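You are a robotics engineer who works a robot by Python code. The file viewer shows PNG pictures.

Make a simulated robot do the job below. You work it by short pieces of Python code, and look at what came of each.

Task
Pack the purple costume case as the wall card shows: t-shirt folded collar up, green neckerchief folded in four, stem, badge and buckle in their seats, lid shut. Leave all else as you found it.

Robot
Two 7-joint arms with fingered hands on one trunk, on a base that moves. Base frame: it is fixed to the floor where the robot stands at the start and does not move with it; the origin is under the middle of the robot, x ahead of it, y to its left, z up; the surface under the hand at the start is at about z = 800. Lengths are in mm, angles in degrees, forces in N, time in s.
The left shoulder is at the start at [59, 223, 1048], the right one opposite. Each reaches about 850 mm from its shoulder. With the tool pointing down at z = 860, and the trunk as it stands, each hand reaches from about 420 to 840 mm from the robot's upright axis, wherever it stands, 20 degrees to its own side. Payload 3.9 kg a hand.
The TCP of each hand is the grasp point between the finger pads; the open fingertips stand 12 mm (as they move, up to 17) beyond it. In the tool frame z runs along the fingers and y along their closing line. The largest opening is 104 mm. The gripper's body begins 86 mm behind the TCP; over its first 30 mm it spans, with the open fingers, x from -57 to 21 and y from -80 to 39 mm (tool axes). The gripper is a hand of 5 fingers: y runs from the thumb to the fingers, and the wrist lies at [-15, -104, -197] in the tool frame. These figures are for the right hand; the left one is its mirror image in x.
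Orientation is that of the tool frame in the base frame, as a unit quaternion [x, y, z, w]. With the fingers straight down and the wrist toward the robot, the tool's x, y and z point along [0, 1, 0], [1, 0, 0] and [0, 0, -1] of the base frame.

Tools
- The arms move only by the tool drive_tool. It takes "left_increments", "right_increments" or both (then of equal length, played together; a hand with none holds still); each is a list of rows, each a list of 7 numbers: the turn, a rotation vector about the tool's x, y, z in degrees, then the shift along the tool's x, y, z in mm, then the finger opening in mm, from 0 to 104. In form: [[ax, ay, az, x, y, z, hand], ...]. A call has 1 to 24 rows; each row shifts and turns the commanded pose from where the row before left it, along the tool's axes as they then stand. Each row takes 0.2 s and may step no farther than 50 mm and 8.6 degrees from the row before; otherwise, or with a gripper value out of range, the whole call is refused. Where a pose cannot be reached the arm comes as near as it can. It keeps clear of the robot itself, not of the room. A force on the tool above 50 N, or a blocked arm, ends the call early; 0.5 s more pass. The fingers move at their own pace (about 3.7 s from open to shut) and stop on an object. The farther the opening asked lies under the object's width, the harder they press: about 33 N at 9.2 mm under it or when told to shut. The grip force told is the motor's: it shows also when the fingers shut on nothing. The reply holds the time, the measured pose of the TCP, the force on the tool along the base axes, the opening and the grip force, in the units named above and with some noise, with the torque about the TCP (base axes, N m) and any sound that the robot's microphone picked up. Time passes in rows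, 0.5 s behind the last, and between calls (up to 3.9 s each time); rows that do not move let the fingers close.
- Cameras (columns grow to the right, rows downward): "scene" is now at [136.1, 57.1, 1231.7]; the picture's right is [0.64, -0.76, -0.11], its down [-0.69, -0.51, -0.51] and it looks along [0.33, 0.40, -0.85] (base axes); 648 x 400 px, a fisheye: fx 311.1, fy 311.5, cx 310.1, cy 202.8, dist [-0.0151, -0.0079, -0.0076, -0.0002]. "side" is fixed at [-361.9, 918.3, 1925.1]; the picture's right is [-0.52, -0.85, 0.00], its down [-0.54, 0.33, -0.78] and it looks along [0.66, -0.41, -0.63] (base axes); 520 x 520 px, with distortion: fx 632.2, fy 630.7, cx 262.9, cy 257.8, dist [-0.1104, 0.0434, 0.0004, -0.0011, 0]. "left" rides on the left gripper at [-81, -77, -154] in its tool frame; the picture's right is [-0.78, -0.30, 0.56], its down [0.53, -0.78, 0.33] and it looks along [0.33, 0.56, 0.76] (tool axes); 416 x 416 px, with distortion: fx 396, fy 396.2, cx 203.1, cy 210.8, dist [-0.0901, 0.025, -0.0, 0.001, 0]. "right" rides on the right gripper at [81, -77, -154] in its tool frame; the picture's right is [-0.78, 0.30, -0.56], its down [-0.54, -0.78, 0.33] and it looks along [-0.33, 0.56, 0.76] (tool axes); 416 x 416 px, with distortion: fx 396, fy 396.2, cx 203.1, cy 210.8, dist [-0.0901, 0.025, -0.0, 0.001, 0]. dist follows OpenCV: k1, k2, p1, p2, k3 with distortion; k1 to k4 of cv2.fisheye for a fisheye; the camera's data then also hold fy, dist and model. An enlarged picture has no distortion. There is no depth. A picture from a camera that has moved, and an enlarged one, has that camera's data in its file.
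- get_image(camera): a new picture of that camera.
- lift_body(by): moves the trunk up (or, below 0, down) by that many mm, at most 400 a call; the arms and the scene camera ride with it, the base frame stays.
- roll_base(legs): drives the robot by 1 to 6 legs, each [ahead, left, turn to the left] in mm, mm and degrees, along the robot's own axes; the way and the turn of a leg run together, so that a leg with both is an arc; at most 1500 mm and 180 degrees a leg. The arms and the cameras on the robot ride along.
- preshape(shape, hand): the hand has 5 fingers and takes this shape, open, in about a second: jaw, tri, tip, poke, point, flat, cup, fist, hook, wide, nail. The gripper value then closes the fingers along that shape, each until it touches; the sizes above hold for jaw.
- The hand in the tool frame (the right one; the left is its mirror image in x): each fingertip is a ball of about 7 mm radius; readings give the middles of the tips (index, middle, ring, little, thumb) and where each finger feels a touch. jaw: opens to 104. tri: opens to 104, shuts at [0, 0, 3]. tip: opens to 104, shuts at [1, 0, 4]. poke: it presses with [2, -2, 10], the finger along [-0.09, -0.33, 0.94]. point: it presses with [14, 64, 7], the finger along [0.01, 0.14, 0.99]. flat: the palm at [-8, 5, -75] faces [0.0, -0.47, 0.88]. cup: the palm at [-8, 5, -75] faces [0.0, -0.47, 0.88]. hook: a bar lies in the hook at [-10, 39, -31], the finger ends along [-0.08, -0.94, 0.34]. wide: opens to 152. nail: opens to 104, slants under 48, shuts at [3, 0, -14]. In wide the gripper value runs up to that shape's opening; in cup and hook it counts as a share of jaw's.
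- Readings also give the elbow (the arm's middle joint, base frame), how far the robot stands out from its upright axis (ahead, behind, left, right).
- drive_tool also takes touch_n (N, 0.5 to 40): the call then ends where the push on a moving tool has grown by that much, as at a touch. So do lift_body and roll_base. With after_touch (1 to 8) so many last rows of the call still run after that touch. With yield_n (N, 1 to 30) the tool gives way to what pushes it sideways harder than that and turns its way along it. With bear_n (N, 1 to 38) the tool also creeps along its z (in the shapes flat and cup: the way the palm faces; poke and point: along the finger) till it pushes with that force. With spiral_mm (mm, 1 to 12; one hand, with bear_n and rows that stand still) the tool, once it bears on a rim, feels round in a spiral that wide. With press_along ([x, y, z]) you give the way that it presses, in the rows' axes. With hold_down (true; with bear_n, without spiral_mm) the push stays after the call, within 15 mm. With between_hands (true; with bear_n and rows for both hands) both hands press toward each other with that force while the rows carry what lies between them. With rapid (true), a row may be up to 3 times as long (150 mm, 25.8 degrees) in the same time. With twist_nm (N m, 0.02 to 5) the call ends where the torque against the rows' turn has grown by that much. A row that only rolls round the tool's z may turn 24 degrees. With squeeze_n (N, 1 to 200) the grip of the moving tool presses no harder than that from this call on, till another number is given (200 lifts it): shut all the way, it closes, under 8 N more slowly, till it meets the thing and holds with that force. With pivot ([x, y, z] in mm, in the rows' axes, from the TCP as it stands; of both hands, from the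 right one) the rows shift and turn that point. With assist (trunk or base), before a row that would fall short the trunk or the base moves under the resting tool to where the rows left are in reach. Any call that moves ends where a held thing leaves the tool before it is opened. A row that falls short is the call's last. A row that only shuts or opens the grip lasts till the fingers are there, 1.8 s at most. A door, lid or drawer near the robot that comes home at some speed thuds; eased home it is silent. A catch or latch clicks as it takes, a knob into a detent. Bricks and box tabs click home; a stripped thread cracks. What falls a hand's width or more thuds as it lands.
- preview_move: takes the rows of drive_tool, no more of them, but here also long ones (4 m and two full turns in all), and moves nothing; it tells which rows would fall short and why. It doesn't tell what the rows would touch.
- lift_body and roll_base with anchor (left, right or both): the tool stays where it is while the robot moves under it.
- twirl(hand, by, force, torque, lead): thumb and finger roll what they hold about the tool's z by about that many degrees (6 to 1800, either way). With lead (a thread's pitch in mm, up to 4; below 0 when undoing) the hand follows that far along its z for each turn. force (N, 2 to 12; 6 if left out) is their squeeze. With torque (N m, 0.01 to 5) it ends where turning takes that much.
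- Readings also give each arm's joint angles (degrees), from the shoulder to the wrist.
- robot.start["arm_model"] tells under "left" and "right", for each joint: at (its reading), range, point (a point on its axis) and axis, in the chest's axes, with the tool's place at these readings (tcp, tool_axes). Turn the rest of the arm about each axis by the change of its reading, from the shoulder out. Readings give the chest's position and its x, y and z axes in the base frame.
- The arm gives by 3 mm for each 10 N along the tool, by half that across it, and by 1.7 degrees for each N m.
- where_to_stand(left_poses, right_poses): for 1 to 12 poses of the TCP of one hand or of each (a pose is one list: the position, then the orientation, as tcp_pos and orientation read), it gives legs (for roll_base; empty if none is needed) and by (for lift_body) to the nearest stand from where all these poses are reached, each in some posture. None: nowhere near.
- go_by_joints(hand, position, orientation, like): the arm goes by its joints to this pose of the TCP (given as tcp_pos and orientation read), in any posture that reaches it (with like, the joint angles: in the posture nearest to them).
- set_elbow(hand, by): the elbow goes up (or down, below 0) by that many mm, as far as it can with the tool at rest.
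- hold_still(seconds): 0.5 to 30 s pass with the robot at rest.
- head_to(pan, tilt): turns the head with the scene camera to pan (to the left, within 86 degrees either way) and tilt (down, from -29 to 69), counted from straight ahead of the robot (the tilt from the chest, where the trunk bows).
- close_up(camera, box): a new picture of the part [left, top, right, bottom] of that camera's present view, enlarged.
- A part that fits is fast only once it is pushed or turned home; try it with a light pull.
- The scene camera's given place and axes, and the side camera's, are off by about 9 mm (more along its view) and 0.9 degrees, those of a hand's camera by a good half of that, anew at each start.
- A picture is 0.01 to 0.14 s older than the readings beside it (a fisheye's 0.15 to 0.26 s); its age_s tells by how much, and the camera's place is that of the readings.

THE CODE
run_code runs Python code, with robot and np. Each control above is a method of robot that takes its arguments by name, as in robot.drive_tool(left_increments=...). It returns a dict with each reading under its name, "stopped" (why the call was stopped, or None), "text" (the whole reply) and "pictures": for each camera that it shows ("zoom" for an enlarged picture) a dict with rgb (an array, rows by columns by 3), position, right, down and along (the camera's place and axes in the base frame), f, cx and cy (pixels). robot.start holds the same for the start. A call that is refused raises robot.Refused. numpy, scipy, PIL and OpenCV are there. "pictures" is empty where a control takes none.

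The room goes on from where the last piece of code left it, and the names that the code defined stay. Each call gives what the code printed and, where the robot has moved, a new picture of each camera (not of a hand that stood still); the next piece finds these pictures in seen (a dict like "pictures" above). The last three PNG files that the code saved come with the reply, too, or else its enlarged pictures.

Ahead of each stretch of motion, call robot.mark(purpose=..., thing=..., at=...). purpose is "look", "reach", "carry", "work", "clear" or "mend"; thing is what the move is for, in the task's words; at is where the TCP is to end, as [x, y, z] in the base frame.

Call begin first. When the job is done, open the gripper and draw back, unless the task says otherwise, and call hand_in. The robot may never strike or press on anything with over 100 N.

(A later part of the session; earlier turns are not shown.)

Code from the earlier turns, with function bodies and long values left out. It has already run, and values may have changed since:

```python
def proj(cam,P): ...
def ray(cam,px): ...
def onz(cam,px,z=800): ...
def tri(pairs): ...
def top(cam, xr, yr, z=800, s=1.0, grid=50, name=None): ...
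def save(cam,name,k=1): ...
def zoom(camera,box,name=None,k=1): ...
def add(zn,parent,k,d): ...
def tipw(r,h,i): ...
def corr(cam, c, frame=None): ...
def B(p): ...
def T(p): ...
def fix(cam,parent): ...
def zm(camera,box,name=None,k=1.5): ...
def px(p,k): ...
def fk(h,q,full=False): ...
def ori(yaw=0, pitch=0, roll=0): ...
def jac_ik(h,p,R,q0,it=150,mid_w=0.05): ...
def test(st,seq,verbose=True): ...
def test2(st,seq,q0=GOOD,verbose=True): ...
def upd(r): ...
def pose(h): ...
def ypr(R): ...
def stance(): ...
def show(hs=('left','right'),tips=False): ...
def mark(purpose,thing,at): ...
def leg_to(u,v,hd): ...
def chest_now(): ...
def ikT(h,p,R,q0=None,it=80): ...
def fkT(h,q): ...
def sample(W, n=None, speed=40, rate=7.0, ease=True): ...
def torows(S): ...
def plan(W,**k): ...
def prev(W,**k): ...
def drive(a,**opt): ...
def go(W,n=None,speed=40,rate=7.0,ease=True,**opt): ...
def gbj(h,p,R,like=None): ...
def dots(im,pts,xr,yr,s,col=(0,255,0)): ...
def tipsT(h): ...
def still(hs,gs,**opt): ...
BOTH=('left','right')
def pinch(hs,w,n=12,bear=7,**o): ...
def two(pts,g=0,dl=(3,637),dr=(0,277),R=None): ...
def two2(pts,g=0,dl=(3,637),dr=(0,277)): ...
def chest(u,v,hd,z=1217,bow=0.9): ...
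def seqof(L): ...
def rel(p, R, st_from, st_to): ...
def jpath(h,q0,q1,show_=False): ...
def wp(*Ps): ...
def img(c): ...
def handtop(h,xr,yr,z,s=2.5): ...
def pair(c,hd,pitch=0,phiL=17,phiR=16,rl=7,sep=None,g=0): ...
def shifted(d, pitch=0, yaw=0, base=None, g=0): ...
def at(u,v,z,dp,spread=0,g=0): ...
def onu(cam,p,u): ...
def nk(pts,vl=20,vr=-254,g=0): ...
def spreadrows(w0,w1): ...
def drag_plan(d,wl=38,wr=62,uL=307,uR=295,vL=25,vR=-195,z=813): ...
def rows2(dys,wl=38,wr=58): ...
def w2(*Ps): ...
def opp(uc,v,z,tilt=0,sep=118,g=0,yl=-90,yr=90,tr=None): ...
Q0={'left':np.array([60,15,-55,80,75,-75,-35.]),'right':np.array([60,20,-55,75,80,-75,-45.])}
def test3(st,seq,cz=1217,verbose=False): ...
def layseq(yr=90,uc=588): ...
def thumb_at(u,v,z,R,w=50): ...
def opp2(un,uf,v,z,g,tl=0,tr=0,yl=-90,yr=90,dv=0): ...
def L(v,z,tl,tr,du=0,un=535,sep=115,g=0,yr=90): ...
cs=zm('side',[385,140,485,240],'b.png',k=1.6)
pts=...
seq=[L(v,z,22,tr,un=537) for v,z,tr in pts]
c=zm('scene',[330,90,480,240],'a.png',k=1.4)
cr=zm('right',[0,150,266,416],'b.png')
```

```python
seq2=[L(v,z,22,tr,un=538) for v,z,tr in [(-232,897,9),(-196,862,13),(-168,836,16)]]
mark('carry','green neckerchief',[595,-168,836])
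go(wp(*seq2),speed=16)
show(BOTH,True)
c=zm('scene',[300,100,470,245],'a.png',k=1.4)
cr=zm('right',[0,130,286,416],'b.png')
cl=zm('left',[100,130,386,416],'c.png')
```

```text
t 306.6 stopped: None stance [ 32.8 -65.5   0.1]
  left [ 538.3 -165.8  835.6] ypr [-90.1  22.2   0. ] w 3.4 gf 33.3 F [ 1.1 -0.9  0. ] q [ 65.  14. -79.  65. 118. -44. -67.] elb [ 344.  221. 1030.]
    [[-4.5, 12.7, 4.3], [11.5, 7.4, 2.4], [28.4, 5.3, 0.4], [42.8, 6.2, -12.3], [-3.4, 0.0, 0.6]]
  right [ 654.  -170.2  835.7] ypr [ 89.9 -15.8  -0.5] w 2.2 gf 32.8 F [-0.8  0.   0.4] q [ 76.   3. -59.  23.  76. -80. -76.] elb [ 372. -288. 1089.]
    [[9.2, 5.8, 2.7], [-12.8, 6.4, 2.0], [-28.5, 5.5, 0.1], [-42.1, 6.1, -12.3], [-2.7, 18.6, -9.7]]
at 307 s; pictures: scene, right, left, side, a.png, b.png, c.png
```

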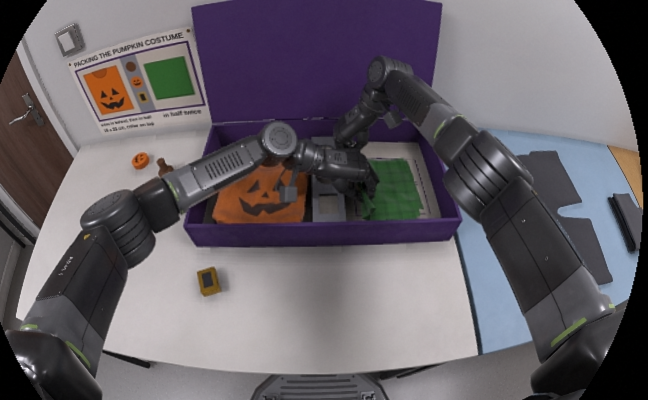

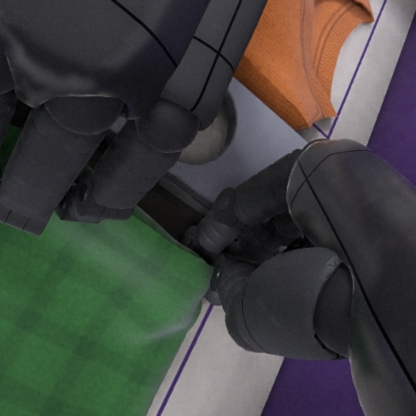

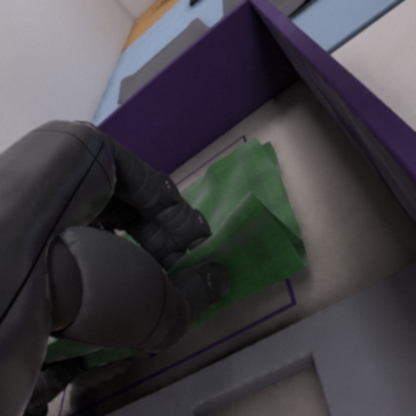

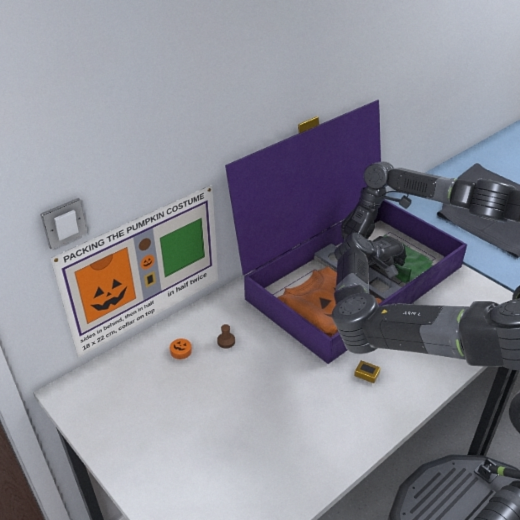

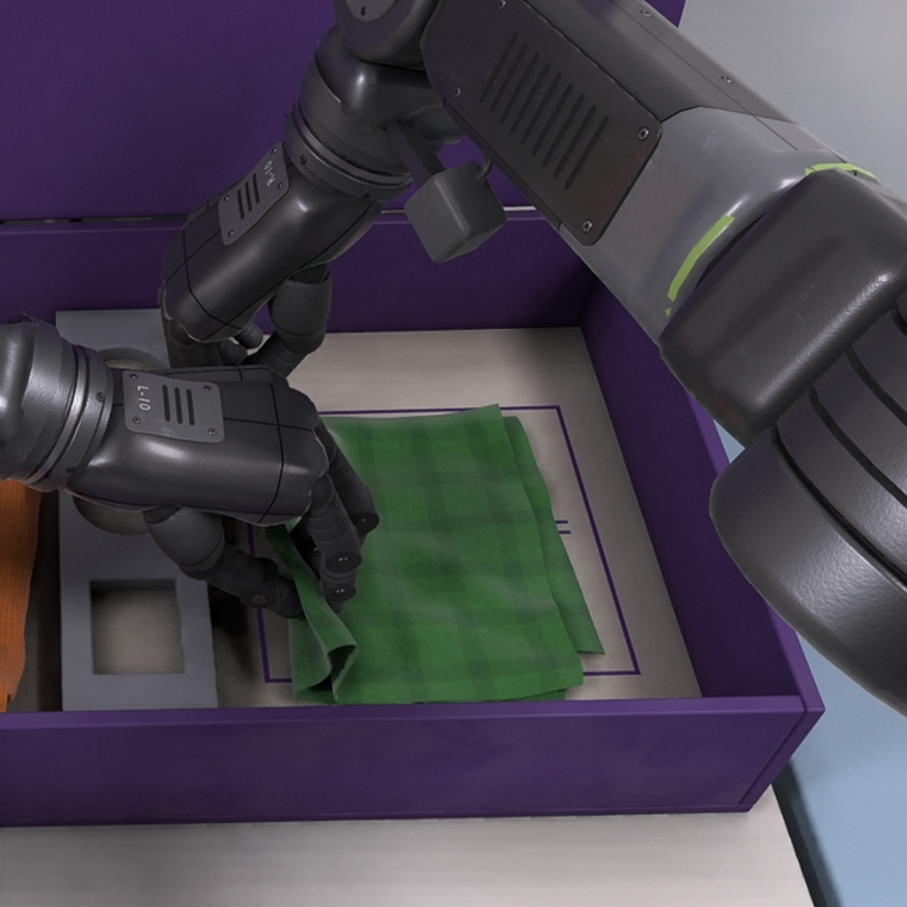

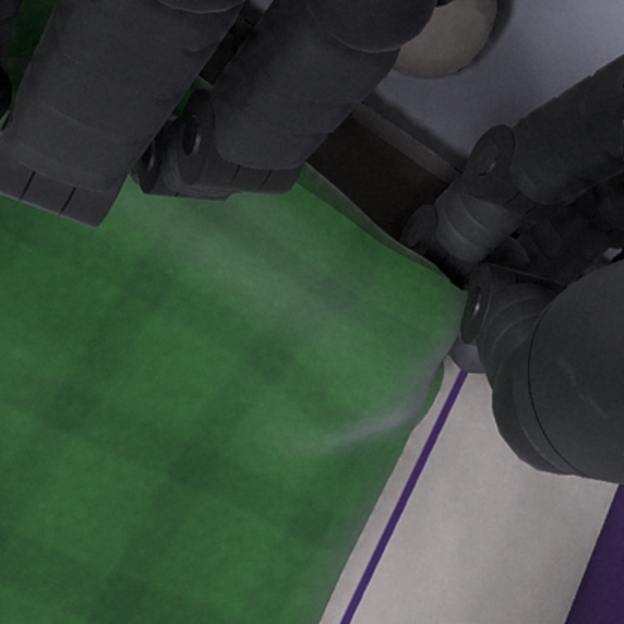

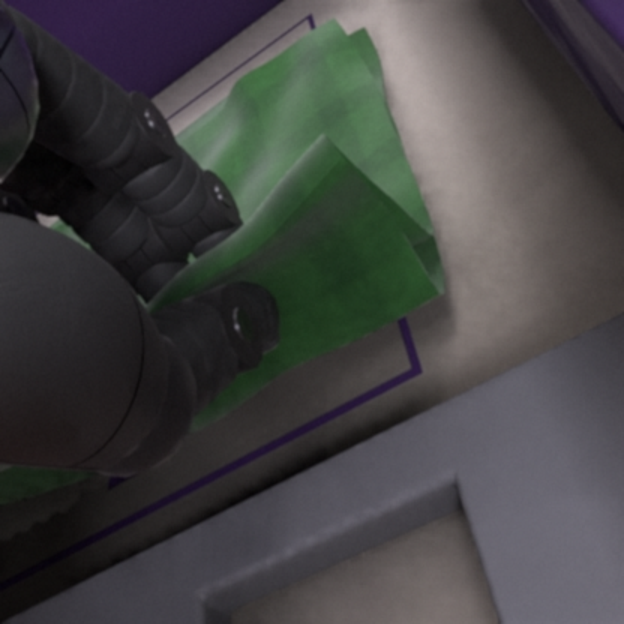

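```python
for n,p,u in [('IP',(260,600),527),('IP under',(245,612),536),('MP',(190,560),536),('ridge near top',(355,645),500),('ridge root L',(295,688),503),('ridge root R',(338,700),503)]:
    print(n,np.round(onu(c,px(p,1.4),u)))
print(np.round(onz(c,px((215,690),1.4),835)),np.round(onz(c,px((60,690),1.4),835)))
print(tipsT('left'),tipsT('right'))
```

```text
IP [ 527. -147.  852.]
IP under [ 536. -143.  832.]
MP [ 536. -117.  870.]
ridge near top [ 500. -185.  855.]
ridge root L [ 503. -164.  819.]
ridge root R [ 503. -184.  808.]
[ 492. -126.  835.] [494. -59. 835.]
[[ 533.8 -179.2  836.4]
 [ 549.8 -173.6  836.2]
 [ 566.7 -170.9  837.3]
 [ 581.1 -166.9  849.4]
 [ 534.9 -166.   835. ]] [[ 644.8 -165.4  831.4]
 [ 666.8 -164.6  832.1]
 [ 682.5 -165.   834.3]
 [ 696.  -161.   846.2]
 [ 656.6 -149.7  840. ]]
at 307 s; pictures: none, as the robot has not moved
```

```python
rel=[L(-165,836,22,16,un=538,g=8),L(-161,837,22,16,un=538,g=16),L(-153,841,22,16,un=538,g=22),L(-141,847,22,16,un=537,g=27),L(-128,857,22,14,un=535,g=30),L(-120,890,20,8,un=525,g=32),L(-118,950,15,0,un=505,g=36)]
print(prev(wp(*rel))['text'][:100])
a=plan(wp(*rel),n=16,ease=False)
print(np.round(a['left_increments'],1))
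```

```text
6 rows: every row is in reach
left fingertips at the last pose, as now bent (base frame): [[516.0, -41.0, 950.0], [531.0, -33.0, 949.0], [546.0, -27.0, 952.0], [561.0, -23.0, 964.0], [515.0, -27.0, 949.0]]
right fingertips at the last pose, as now bent (base frame): [[621.0, -6.0, 947.0], [643.0, -1.0, 948.0], [658.0, 0.0, 950.0], [672.0, 4.0, 963.0], [631.0, 9.0, 960.0]]
every row is in reach
left fingertips at the last pose, as now bent (base frame): [[516.0, -41.0, 95
[[  0.2  -0.   -0.1  -0.3  -2.   -1.2   6.9]
 [  0.   -0.   -0.   -0.   -2.6  -1.8  13.7]
 [  0.    0.    0.    0.   -4.2  -4.3  19.4]
 [  0.    0.    0.   -0.2  -6.1  -6.9  23.9]
 [  0.    0.    0.   -1.   -6.8  -8.1  27.4]
 [  0.    0.    0.   -1.2  -6.   -9.   29.2]
 [  0.3  -0.    0.   -1.8  -1.3  -8.8  30.3]
 [  0.6  -0.    0.   -2.8   0.7  -9.9  30.9]
 [  0.6  -0.    0.   -3.3   1.8 -10.3  31.5]
 [  0.6  -0.    0.   -3.2   2.6  -9.7  32.1]
 [  0.8   0.   -0.   -3.1   2.8  -9.3  32.7]
 [  0.8   0.   -0.   -3.2   2.7  -9.3  33.4]
 [  0.8   0.   -0.   -3.2   2.7  -9.4  34. ]
 [  0.8   0.   -0.   -3.3   2.7  -9.4  34.7]
 [  0.8   0.   -0.   -3.4   2.6  -9.4  35.3]
 [  0.8   0.   -0.   -3.4   2.6  -9.5  36. ]]
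at 307 s; pictures: scene, side
```

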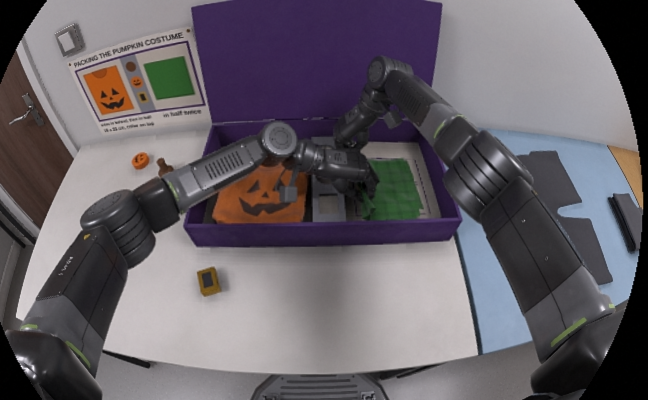

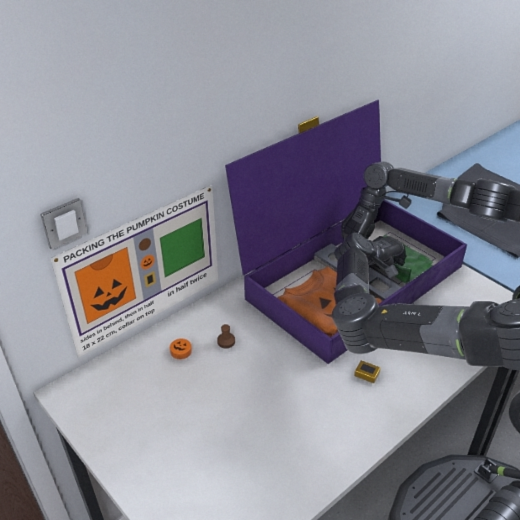

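```python
mark('clear','green neckerchief',[570,-118,950])
go(wp(L(-163,834,22,16,un=538,g=0)),n=2)
still(BOTH,[14])
show(BOTH,True)
c=zm('scene',[300,100,470,245],'a.png',k=1.4)
```

```text
t 308.9 stopped: None stance [ 32.8 -65.5   0.1]
  left [ 538.6 -161.2  833.8] ypr [-90.1  21.8  -0. ] w 13.7 gf 0.0 F [ 0.1 -0.3  0.1] q [ 65.  15. -79.  65. 118. -44. -67.] elb [ 343.  223. 1031.]
    [[-6.0, 14.0, 3.3], [11.5, 14.4, 3.6], [28.0, 15.1, -0.4], [42.9, 15.6, -12.6], [-0.1, -14.8, 2.8]]
  right [ 652.9 -165.3  834.1] ypr [ 90.  -16.2   0.1] w 13.9 gf 0.0 F [-0.1 -1.6  1.1] q [ 76.   1. -59.  20.  76. -80. -77.] elb [ 373. -277. 1093.]
    [[6.3, 15.2, 4.3], [-10.6, 12.9, 3.0], [-27.6, 14.3, 0.0], [-42.9, 17.7, -11.9], [0.1, -15.4, 2.8]]
at 309 s; pictures: scene, right, left, side, a.png
```

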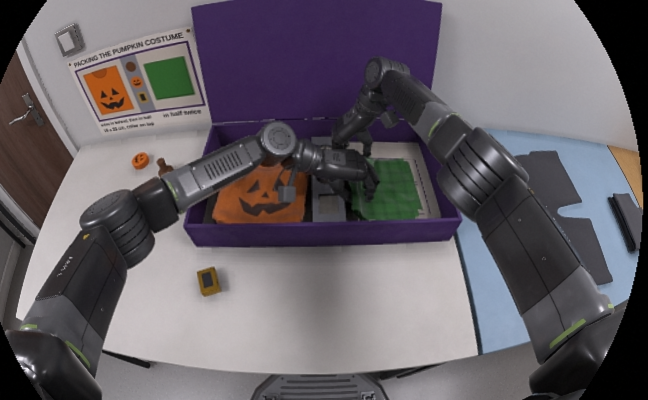

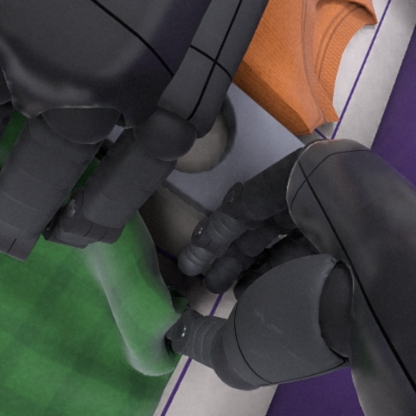

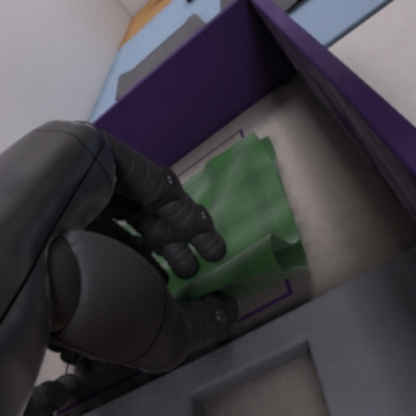

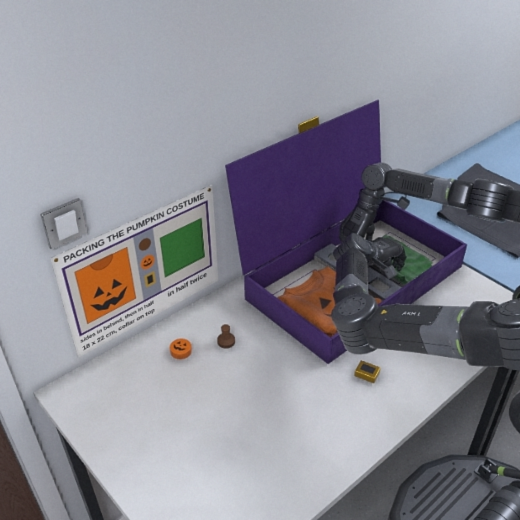

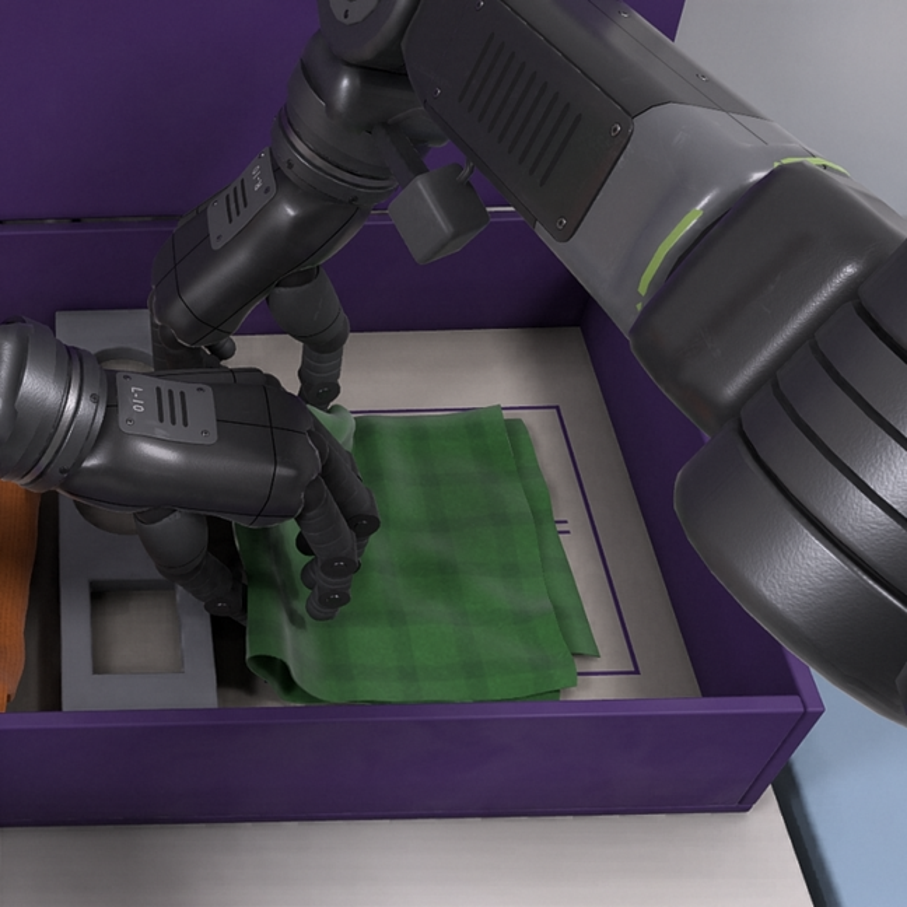

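```python
cr=zm('right',[50,200,260,410],'b.png')
c=zm('scene',[335,140,405,200],'a.png',k=1.3)
print(tipsT('right'))
```

```text
[[ 646.6 -151.9  825.8]
 [ 663.5 -153.7  827.6]
 [ 680.5 -151.6  830.1]
 [ 695.9 -145.   840.5]
 [ 652.8 -180.9  835.7]]
at 309 s; pictures: b.png, a.png
```

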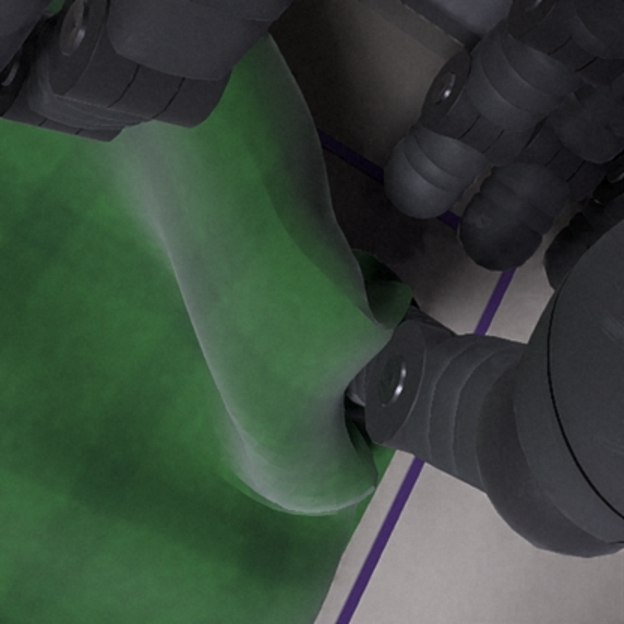

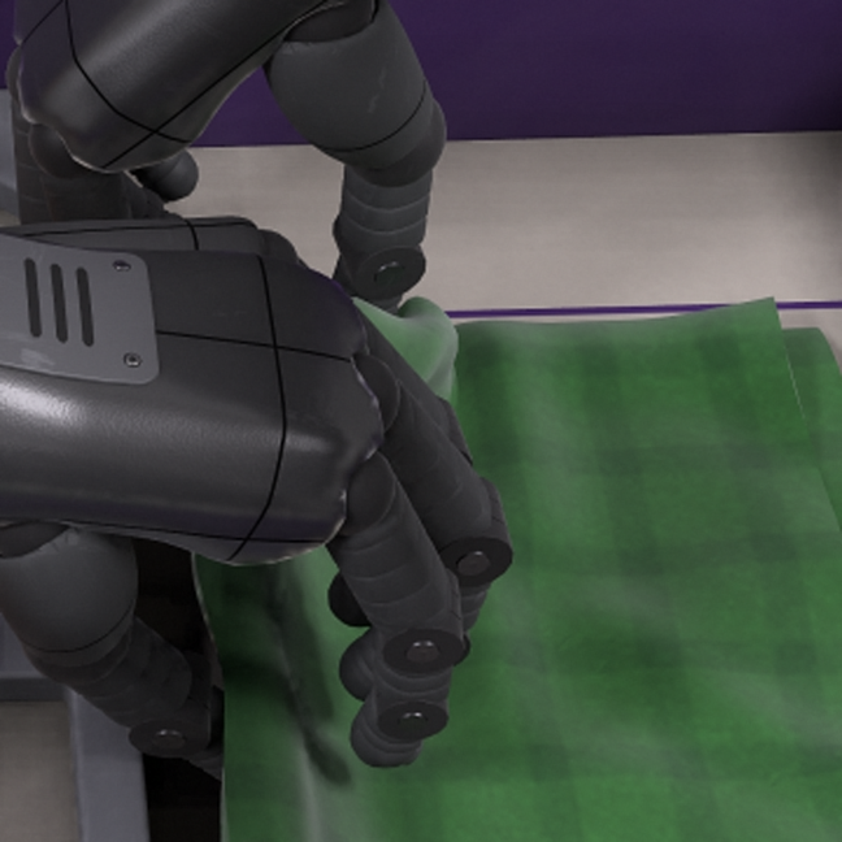

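```python
def rthumb(u,v,z,pitch,g=14):
    R=ori(90,pitch); return (np.array([u,v,z],float)-R.apply([0,-15.4,2.8]),R,g)
Wr=[rthumb(651,-177,835,0),rthumb(648,-167,834,16),rthumb(646,-150,834,25),rthumb(644,-138,845,25),rthumb(640,-135,885,20,20),(np.array([615,-175,985.]),ori(80,5),30)]
Wl=[(np.array([538,-158,838.]),ori(-90,20),14),(np.array([538,-152,845.]),ori(-90,18),14),(np.array([537,-142,855.]),ori(-90,16),14),(np.array([533,-130,868.]),ori(-90,14),16),(np.array([525,-105,905.]),ori(-88,10),22),(np.array([495,-20,975.]),ori(-70,5),35)]
W={'left':Wl,'right':Wr}
print(prev(W)['text'][:100])
mark('clear','green neckerchief',[615,-175,985])
go({h:W[h][:4] for h in W},speed=9,rate=5)
show(BOTH)
go({h:W[h][4:] for h in W},speed=30)
show(BOTH)
c=zm('scene',[300,100,470,245],'a.png',k=1.4)
```

```text
13 rows: right hand would fall short: row 7 (row 7: joint 4 at its end (1 is at the shoulder); short by 5.0 mm and 3.0 degrees; another posture of the arm reaches the last pose; with assist the robot looks for a place from which the rows are in reach)
left fingertips at the last pose, as now bent (base frame): [[492.0, 51.0, 973.0], [507.0, 60.0, 973.0], [522.0, 68.0, 977.0], [535.0, 75.0, 989.0], [483.0, 79.0, 971.0]]
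right fingertips at the last pose, as now bent (base frame): [[629.0, -51.0, 982.0], [646.0, -52.0, 983.0], [663.0, -51.0, 986.0], [678.0, -49.0, 999.0], [635.0, -80.0, 981.0]]
right hand would fall short: row 7 (row 7: joint 4 at its end (1 is at the shoulder); short by 5.0 m
t 311.5 stopped: None stance [ 32.8 -65.5   0.1]
  left [ 536.8 -142.1  856.1] ypr [-89.9  16.2  -0. ] w 13.8 gf 0.0 F [ 0.2 -0.7 -0.2] q [ 71.  18. -83.  70. 113. -46. -58.] elb [ 351.  240. 1059.]
  right [ 645.5 -144.7  842.6] ypr [90.  20.7  0.2] w 12.2 gf 0.0 F [-0.1  0.   0.6] q [  72.    5.  -41.   10.  100.  -82. -100.] elb [ 367. -305. 1073.]
t 313.8 stopped: None stance [ 32.8 -65.5   0.1]
  left [494.6 -20.1 974.5] ypr [-69.9   4.8  -0.1] w 32.9 gf 0.0 F [-0.2 -0.4  0. ] q [ 94.  41. -94. 105.  96. -45.  -9.] elb [ 313.  361. 1179.]
  right [ 613.5 -174.7  984.7] ypr [80.1  4.9  0.2] w 27.1 gf 0.1 F [-0.2 -0.1  0.1] q [ 72.  25. -47.  66.  90. -83. -49.] elb [ 343. -413. 1079.]
at 314 s; pictures: scene, right, left, side, a.png
```

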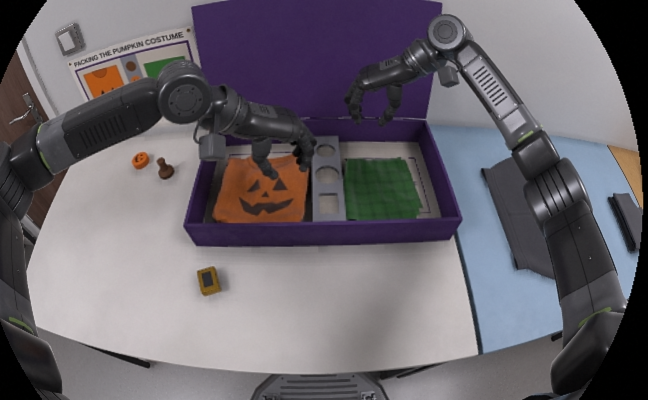

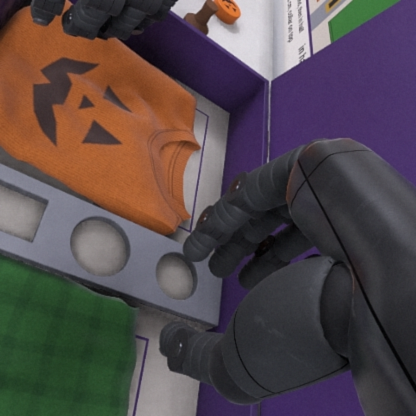

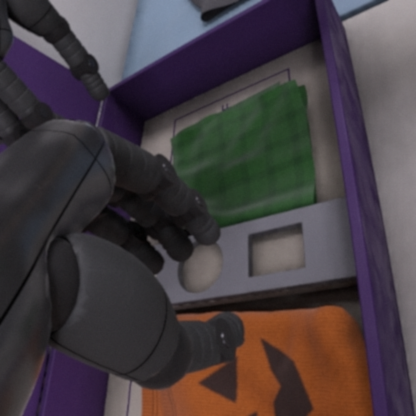

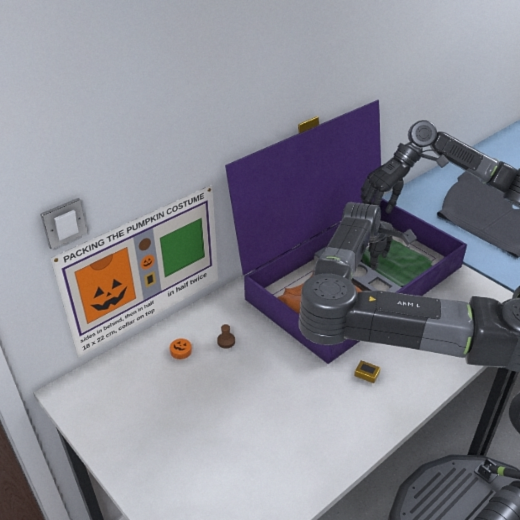

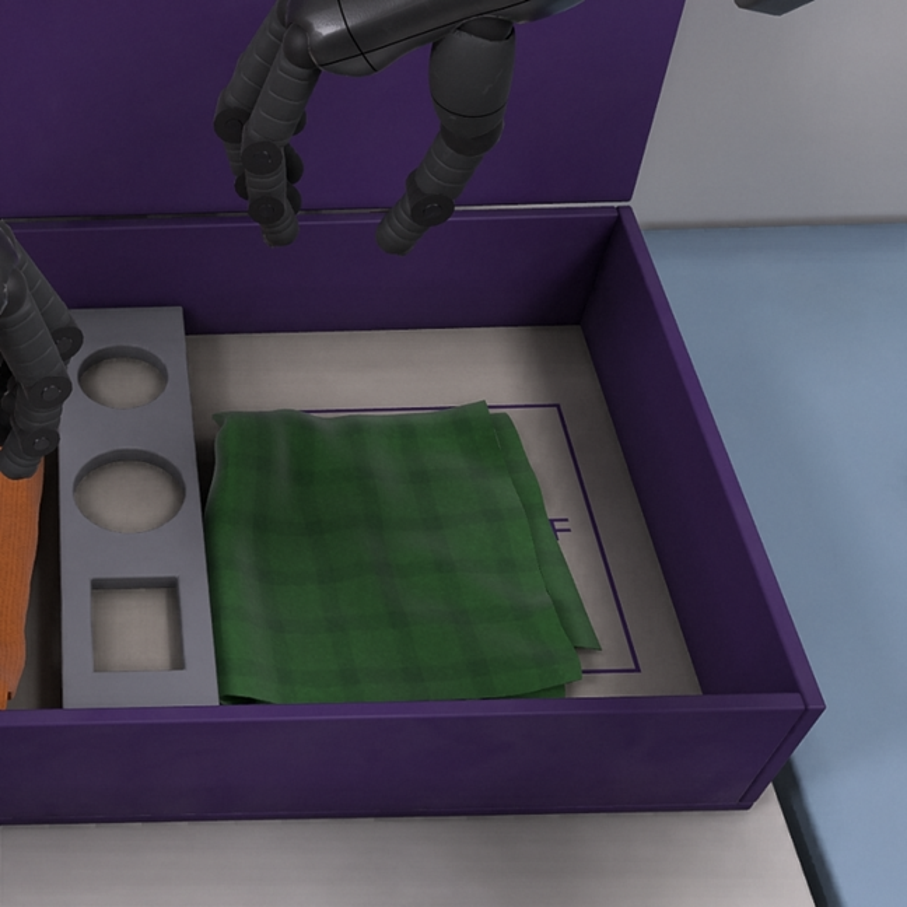

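```python
t=top(c,(440,760),(-370,-40),z=818,s=2.6,grid=50,name='a.png')
c1=zm('scene',[120,135,190,195],'b.png',k=1.2)
cs1=zm('side',[160,305,250,375],'c.png',k=1.4)
```

```text
at 314 s; pictures: a.png, b.png, c.png
```

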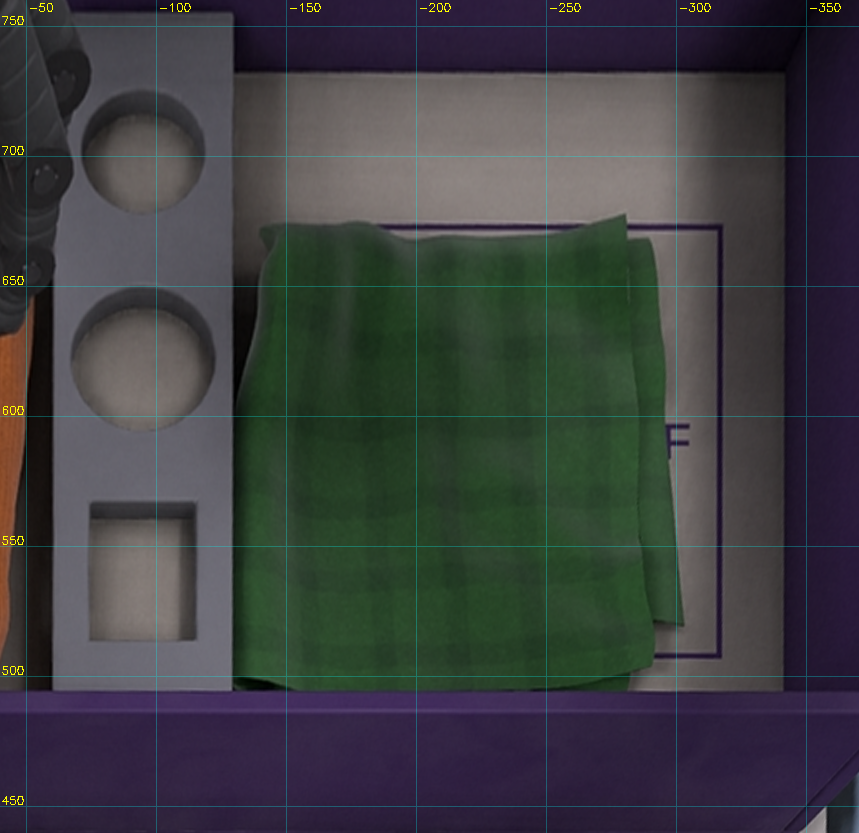

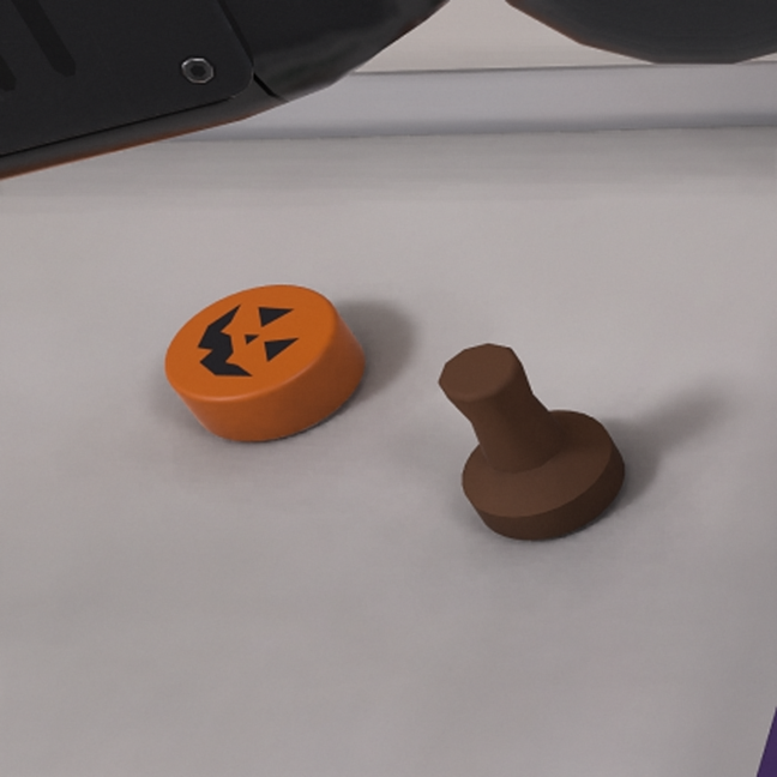

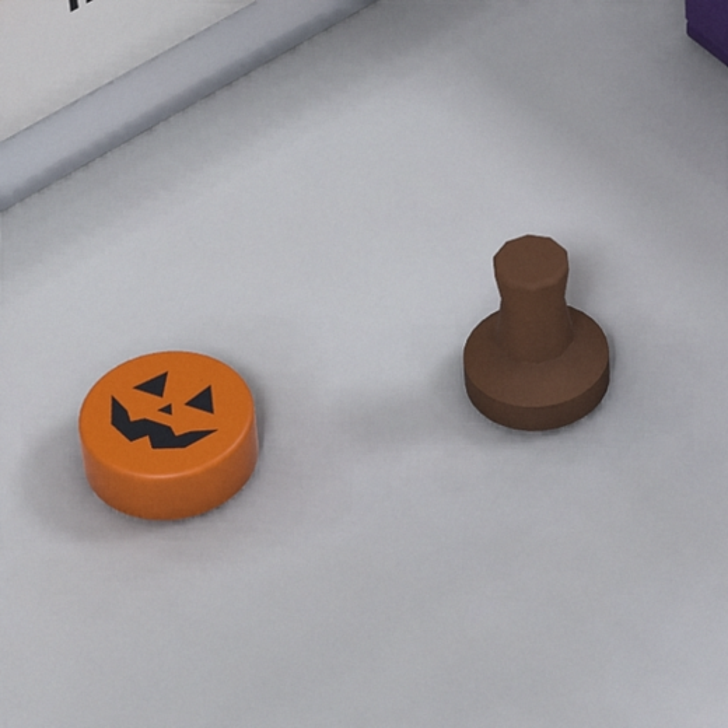

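```python
st_top,e=tri([(c1,px((479,373),1.2)),(cs1,px((531,262),1.4))]); print('stem top',st_top,e)
bd,e=tri([(c1,px((251,344),1.2)),(cs1,px((167,413),1.4))]); print('badge top',bd,e)
eL,_=tri([(c1,px((273,316),1.2)),(cs1,px((155,386),1.4))]); eR,_=tri([(c1,px((278,348),1.2)),(cs1,px((202,402),1.4))]); print(eL,eR)
for cam,a,b,k in [(c1,(273,316),(278,348),1.2),(cs1,(155,386),(202,402),1.4)]:
    d=onz(cam,px(a,k),bd[2])-onz(cam,px(b,k),bd[2]); print('face-left dir',np.degrees(np.arctan2(d[1],d[0])))
print('stem base top',onz(c1,px((538,463),1.2),814),onz(cs1,px((536,355),1.4),814))
Q0['left']=np.array([60,40,-70,90,40,-60,50.])
for nm,seq in [('stem',[((658,322,840),ori(0)),((683,-93,852),ori(0))]),('stem-20',[((658,322,840),ori(0)),((683,-93,852),ori(-30))]),
   ('badge',[((705,421,826),ori(-20)),((609,-93,848),ori(60))]),('badge',[((705,421,826),ori(-35,20)),((609,-93,848),ori(45,20))])]:
    print(nm); test3((33,-65,0),{'left':seq},1173,True)
for st in [(33,50,0),(33,150,0)]:
    print(st); test3(st,{'left':[((705,421,826),ori(-60)),((705,421,826),ori(-45)),((609,-93,848),ori(20)),((609,-93,848),ori(35))]},1173,True)
```

```text
stem top [659.2 320.5 852.2] [0.6, 0.6]
badge top [707.  420.9 820.7] [0.4, 0.4]
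[717.9 417.5 821.5] [703.6 410.9 821.4]
face-left dir 24.94887311611469
face-left dir 24.430398864003212
stem base top [660.1 320.1 814. ] [657.7 321.4 814. ]
stem
left [658 322 840] [ 65.  50. -66.  68.  61. -49.  20.] err 0 0 margin 66 elbow [ 258.  396. 1073.]
left [683 -93 852] [ 73.   1. -75.  52.  36. -66.  56.] err 0 0 margin 24 elbow [ 368.  140. 1065.]
stem-20
left [658 322 840] [ 65.  50. -66.  68.  61. -49.  20.] err 0 0 margin 66 elbow [ 258.  396. 1073.]
left [683 -93 852] [ 73.   5. -74.  51.  56. -53.  17.] err 0 0 margin 28 elbow [ 369.  167. 1066.]
badge
left [705 421 826] [ 73.  34. -57.  13.  96. -55. -56.] err 32 2 margin 11 elbow [ 344.  299. 1099.]
left [609 -93 848] [  75.  -13.  -82.   43.   36. -101.  114.] err 0 0 margin 10 elbow [ 358.   62. 1078.]
badge
left [705 421 826] [ 72.  33. -44.   2. 117. -66. -94.] err 49 2 margin 0 elbow [ 306.  343. 1066.]
left [609 -93 848] [ 103.  -14.  -70.   13.   92. -115. -169.] err 236 129 margin 0 elbow [ 354.   32. 1243.]
(33, 50, 0)
left [705 421 826] [ 76.  27. -60.  13. 102. -74. -85.] err 47 1 margin 11 elbow [ 361.  377. 1103.]
left [705 421 826] [ 75.  26. -58.  13.  99. -64. -72.] err 19 1 margin 11 elbow [ 361.  376. 1101.]
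left [609 -93 848] [ 74. -20. -83.  41.  31. -81.  86.] err 0 0 margin 3 elbow [ 344.  140. 1076.]
left [609 -93 848] [ 77. -23. -87.  25.  36. -83.  95.] err 75 6 margin 0 elbow [ 341.  124. 1090.]
(33, 150, 0)
left [705 421 826] [ 76.  19. -60.  13. 100. -68. -78.] err 14 0 margin 11 elbow [ 373.  433. 1101.]
left [705 421 826] [ 71.  26. -59.  32.  92. -58. -53.] err 0 0 margin 30 elbow [ 342.  498. 1068.]
left [609 -93 848] [ 150.  -18.   39.    2.  138.  -20. -140.] err 997 129 margin 0 elbow [ 232.  267. 1430.]
left [609 -93 848] [ 170.   -7.  -60.    2.   36.  -33. -172.] err 1250 176 margin 0 elbow [ 124.  342. 1492.]
at 314 s; pictures: none, as the robot has not moved
```

```python
res=[]
for cz in (1173,1110):
  for st in [(u,v,hd) for u,v in [(33,-65),(45,-30),(45,10)] for hd in (0,-10,-20)]:
    for y0 in (-10,-25,-40):
        w1,_=test3(st,{'left':[((707,421,822),ori(y0)),((707,421,950),ori(y0))]},cz)
        w2_,_=test3(st,{'left':[((609,-93,950),ori(y0+65)),((609,-93,845),ori(y0+65))]},cz)
        res.append((round(min(w1,w2_)),round(w1),round(w2_),cz,st,y0))
res.sort(key=lambda x:-x[0])
for r in res[:14]: print(r)
```

```text
(20, 35, 20, 1110, (45, -30, -10), -40)
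(19, 27, 19, 1110, (33, -65, -20), -40)
(19, 37, 19, 1110, (45, -30, -20), -40)
(19, 38, 19, 1110, (45, 10, -10), -40)
(19, 41, 19, 1110, (45, 10, -20), -40)
(18, 33, 18, 1173, (45, -30, -20), -40)
(18, 31, 18, 1173, (45, 10, -10), -40)
(18, 46, 18, 1173, (45, 10, -20), -40)
(18, 34, 18, 1110, (33, -65, -10), -25)
(18, 44, 18, 1110, (45, -30, -10), -25)
(17, 43, 17, 1110, (33, -65, -20), -25)
(17, 47, 17, 1110, (45, -30, -20), -25)
(17, 49, 17, 1110, (45, 10, -20), -25)
(16, 31, 16, 1173, (33, -65, -20), -25)
at 314 s; pictures: none, as the robot has not moved
```

```python
Rr0=ori(12)
W={'right':[(np.array([590,-235,900.]),ori(30),66),(np.array([580,-243,833.]),Rr0,66)],
   'left':[(np.array([500,150,985.]),ori(-35),45),(np.array([510,300,975.]),ori(-5),50)]}
print(prev(W)['text'][:80])
mark('work','green neckerchief',[589,-263,826])
go(W,speed=34)
show(BOTH)
pr,Rr=pose('right')
a=plan({'right':[(pr+[9,-20,0],Rr,66)]},n=5)
a={'right_increments':[[0,0,0,0,0,0,66]]*5+[list(r) for r in a['right_increments']]}
drive(a,bear_n=4)
show(['right'],True)
c=zm('scene',[300,100,470,245],'a.png',k=1.4)
```

```text
14 rows: every row is in reach
left fingertips at the last pose, as now bent (base frame): [[474.0, 380.0, 972.0], [474.0, 397.0, 972.0], [472.0, 414.0, 976.0], [473.0, 429.0, 988.0], [425.0, 383.0, 973.0]]
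right fingertips at the last pose, as now bent (base frame): [[633.0, -125.0, 829.0], [639.0, -141.0, 829.0], [646.0, -156.0, 833.0], [654.0, -169.0, 845.0], [593.0, -147.0, 830.0]]
every row is in reach
left fingertips at the last pose, as now bent (base frame)
t 317.7 stopped: None stance [ 32.8 -65.5   0.1]
  left [509.6 300.1 975.7] ypr [-4.8  0.1  0.2] w 48.4 gf 0.0 F [ 0.2 -0.5  0.1] q [100.  78. -98. 112.  70. -57.  36.] elb [ 144.  474. 1182.]
  right [ 580.8 -243.1  833. ] ypr [11.9  0.2 -0.1] w 67.0 gf 0.0 F [-0.5 -0.   0.4] q [ 49.  39. -54.  97.  37. -67.  36.] elb [ 254. -480.  998.]
t 320.3 stopped: None stance [ 32.8 -65.5   0.1]
  right [ 590.3 -263.3  821.8] ypr [11.9  0.2 -0.1] w 63.4 gf 0.0 F [-0.9  0.6  2.6] q [ 48.  40. -53.  93.  39. -64.  32.] elb [ 251. -485.  999.]
    [[6.4, 40.0, 3.6], [-10.8, 40.1, 4.2], [-28.2, 41.0, 1.0], [-42.7, 43.1, -12.9], [-1.0, -41.2, 1.6]]
at 320 s; pictures: scene, right, left, side, a.png
```

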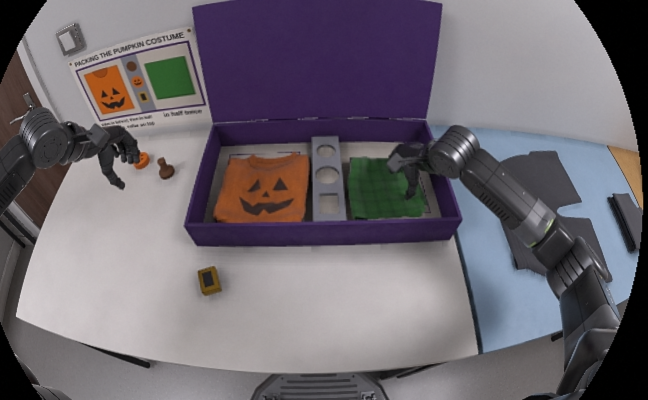

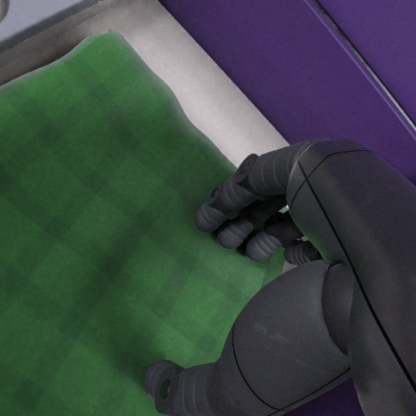

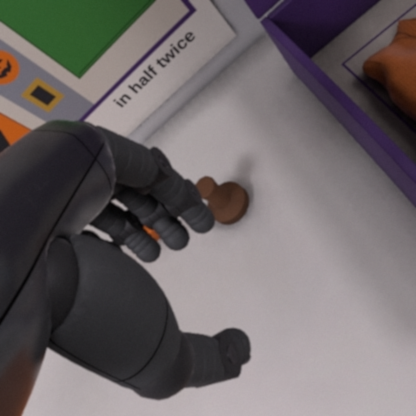

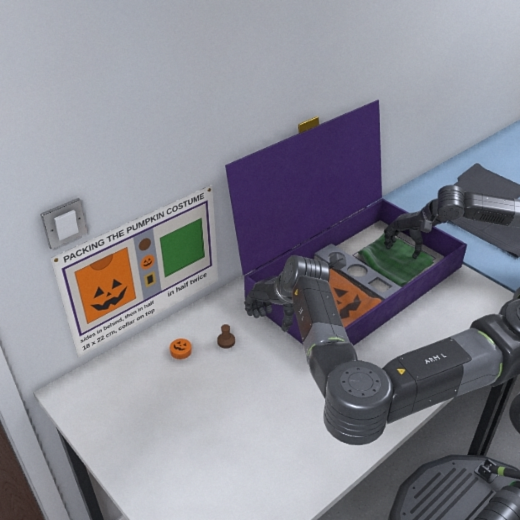

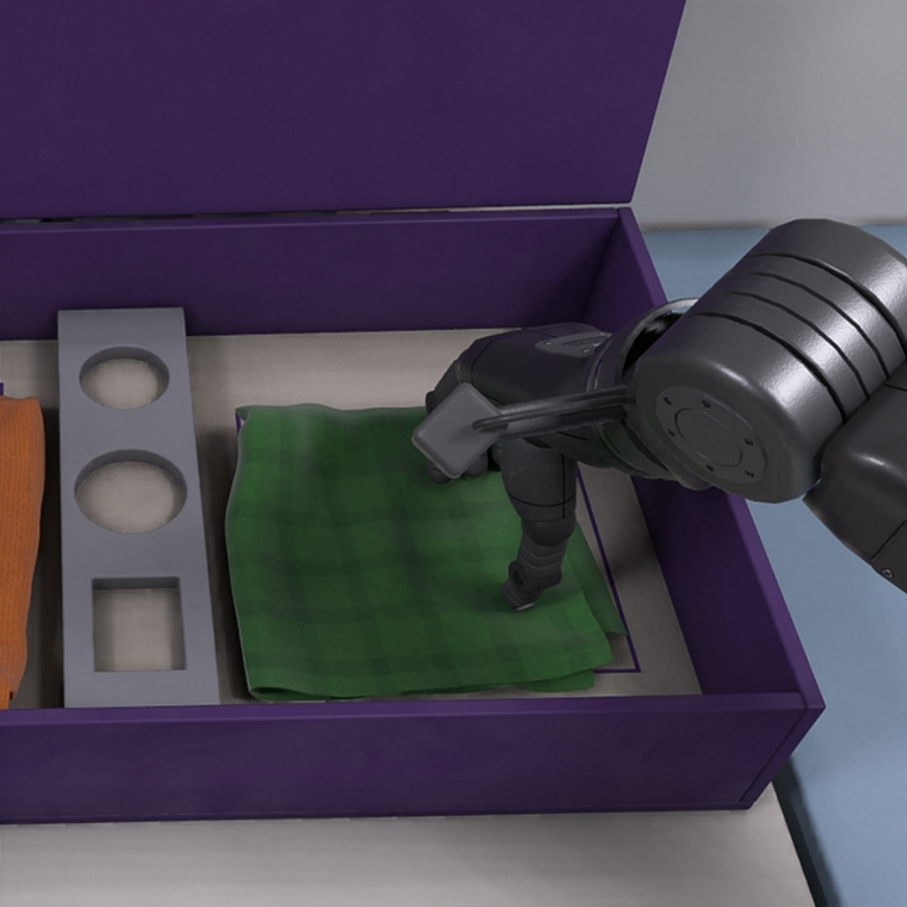

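```python
pr,Rr=pose('right'); pl,Rl=pose('left')
W={'right':[(pr+[0,0,50],Rr,68),(np.array([545,-270,955.]),ori(15),68),(np.array([470,-285,990.]),ori(20),68)],
   'left':[(pl+[2,20,0],ori(0),50),(np.array([515,365,965.]),ori(10),50),(np.array([518,395,955.]),ori(15),50)]}
print(prev(W)['text'][:80])
mark('clear','green neckerchief',[470,-285,990])
go(W,speed=36)
mark('reach','stem',[635,320,955])
upd(robot.roll_base(legs=[leg_to(45,0,-15)]))
show(BOTH)
c=zm('scene',[200,90,400,250],'a.png',k=1.4)
```

```text
8 rows: every row is in reach
left fingertips at the last pose, as now bent (base frame): [[474.0, 487.0, 951.0], [467.0, 503.0, 951.0], [460.0, 518.0, 955.0], [456.0, 532.0, 967.0], [413.0, 467.0, 952.0]]
right fingertips at the last pose, as now bent (base frame): [[544.0, -174.0, 984.0], [552.0, -188.0, 984.0], [562.0, -203.0, 987.0], [571.0, -215.0, 1001.0], [477.0, -220.0, 986.0]]
every row is in reach
left fingertips at the last pose, as now bent (base frame)
t 324.1 stopped: None stance [ 45.2  -0.  -15.2]
  left [631.6 313.8 956.4] ypr [-0.2  0.1 -0.3] w 48.4 gf 0.0 F [ 0.  -0.5  0.2] q [ 96.  81. -98. 103.  64. -58.  46.] elb [ 276.  500. 1175.]
  right [ 407.9 -330.3  987.8] ypr [ 4.7 -0.2  0. ] w 66.1 gf 0.2 F [-0.5 -0.1  0.5] q [ 54.  59. -42. 125.  61. -82.  34.] elb [  83. -525. 1074.]
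at 324 s; pictures: scene, right, left, side, a.png
```

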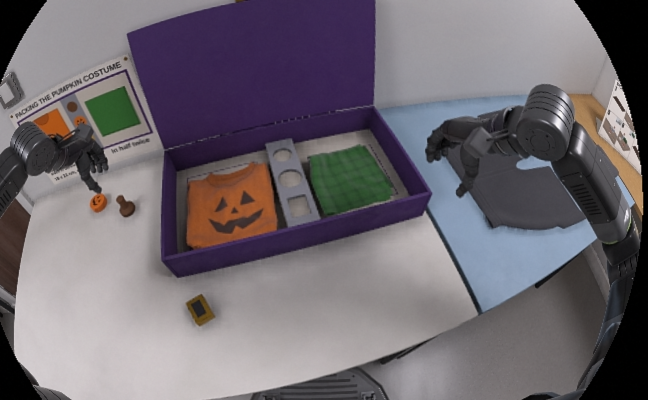

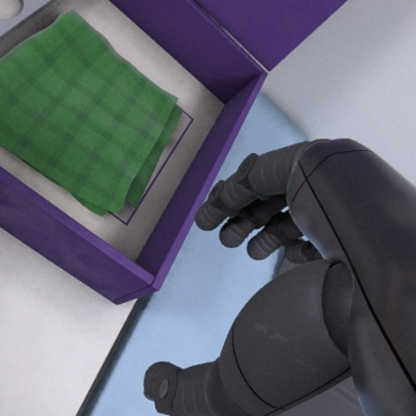

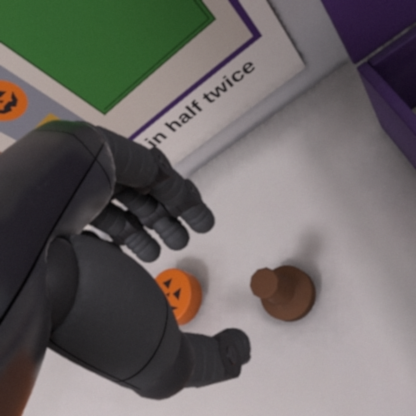

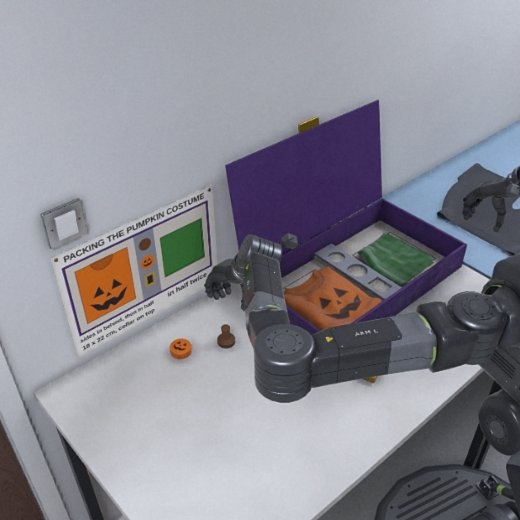

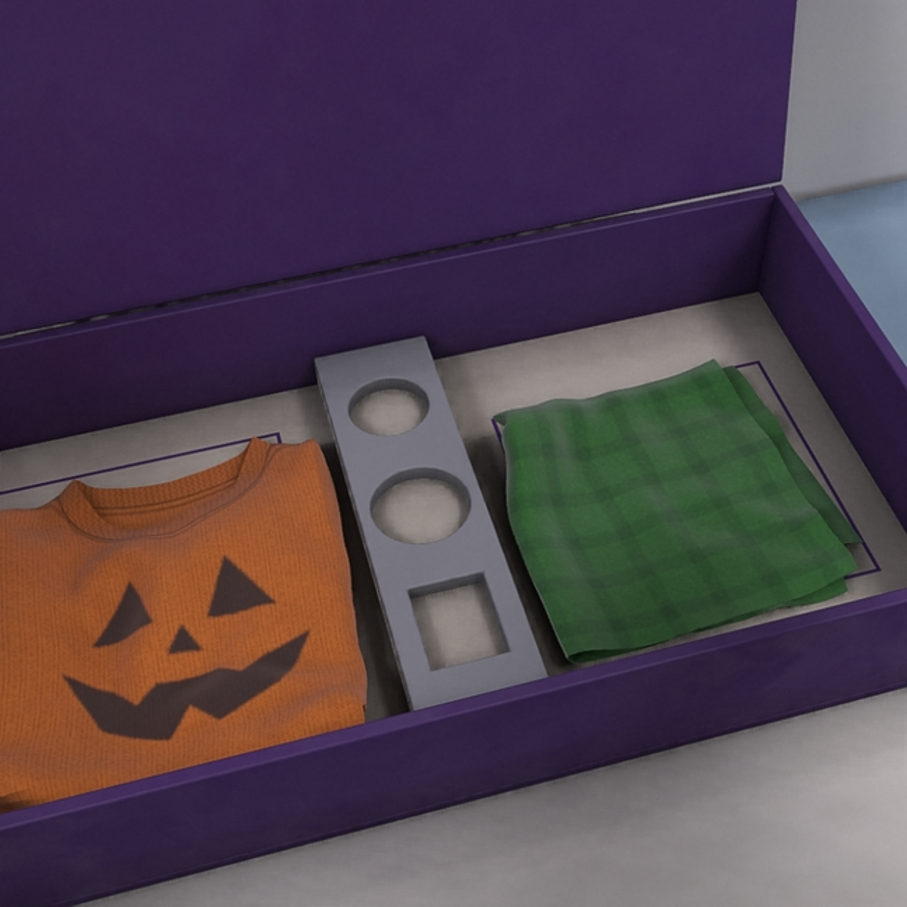

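```python
cl=zm('left',[225,235,335,345],'a.png',k=1.6)
cI=zm('scene',[255,130,335,230],'b.png',k=1.5)
csI=zm('side',[310,235,400,310],'c.png',k=1.8)
```

```text
at 324 s; pictures: a.png, b.png, c.png
```

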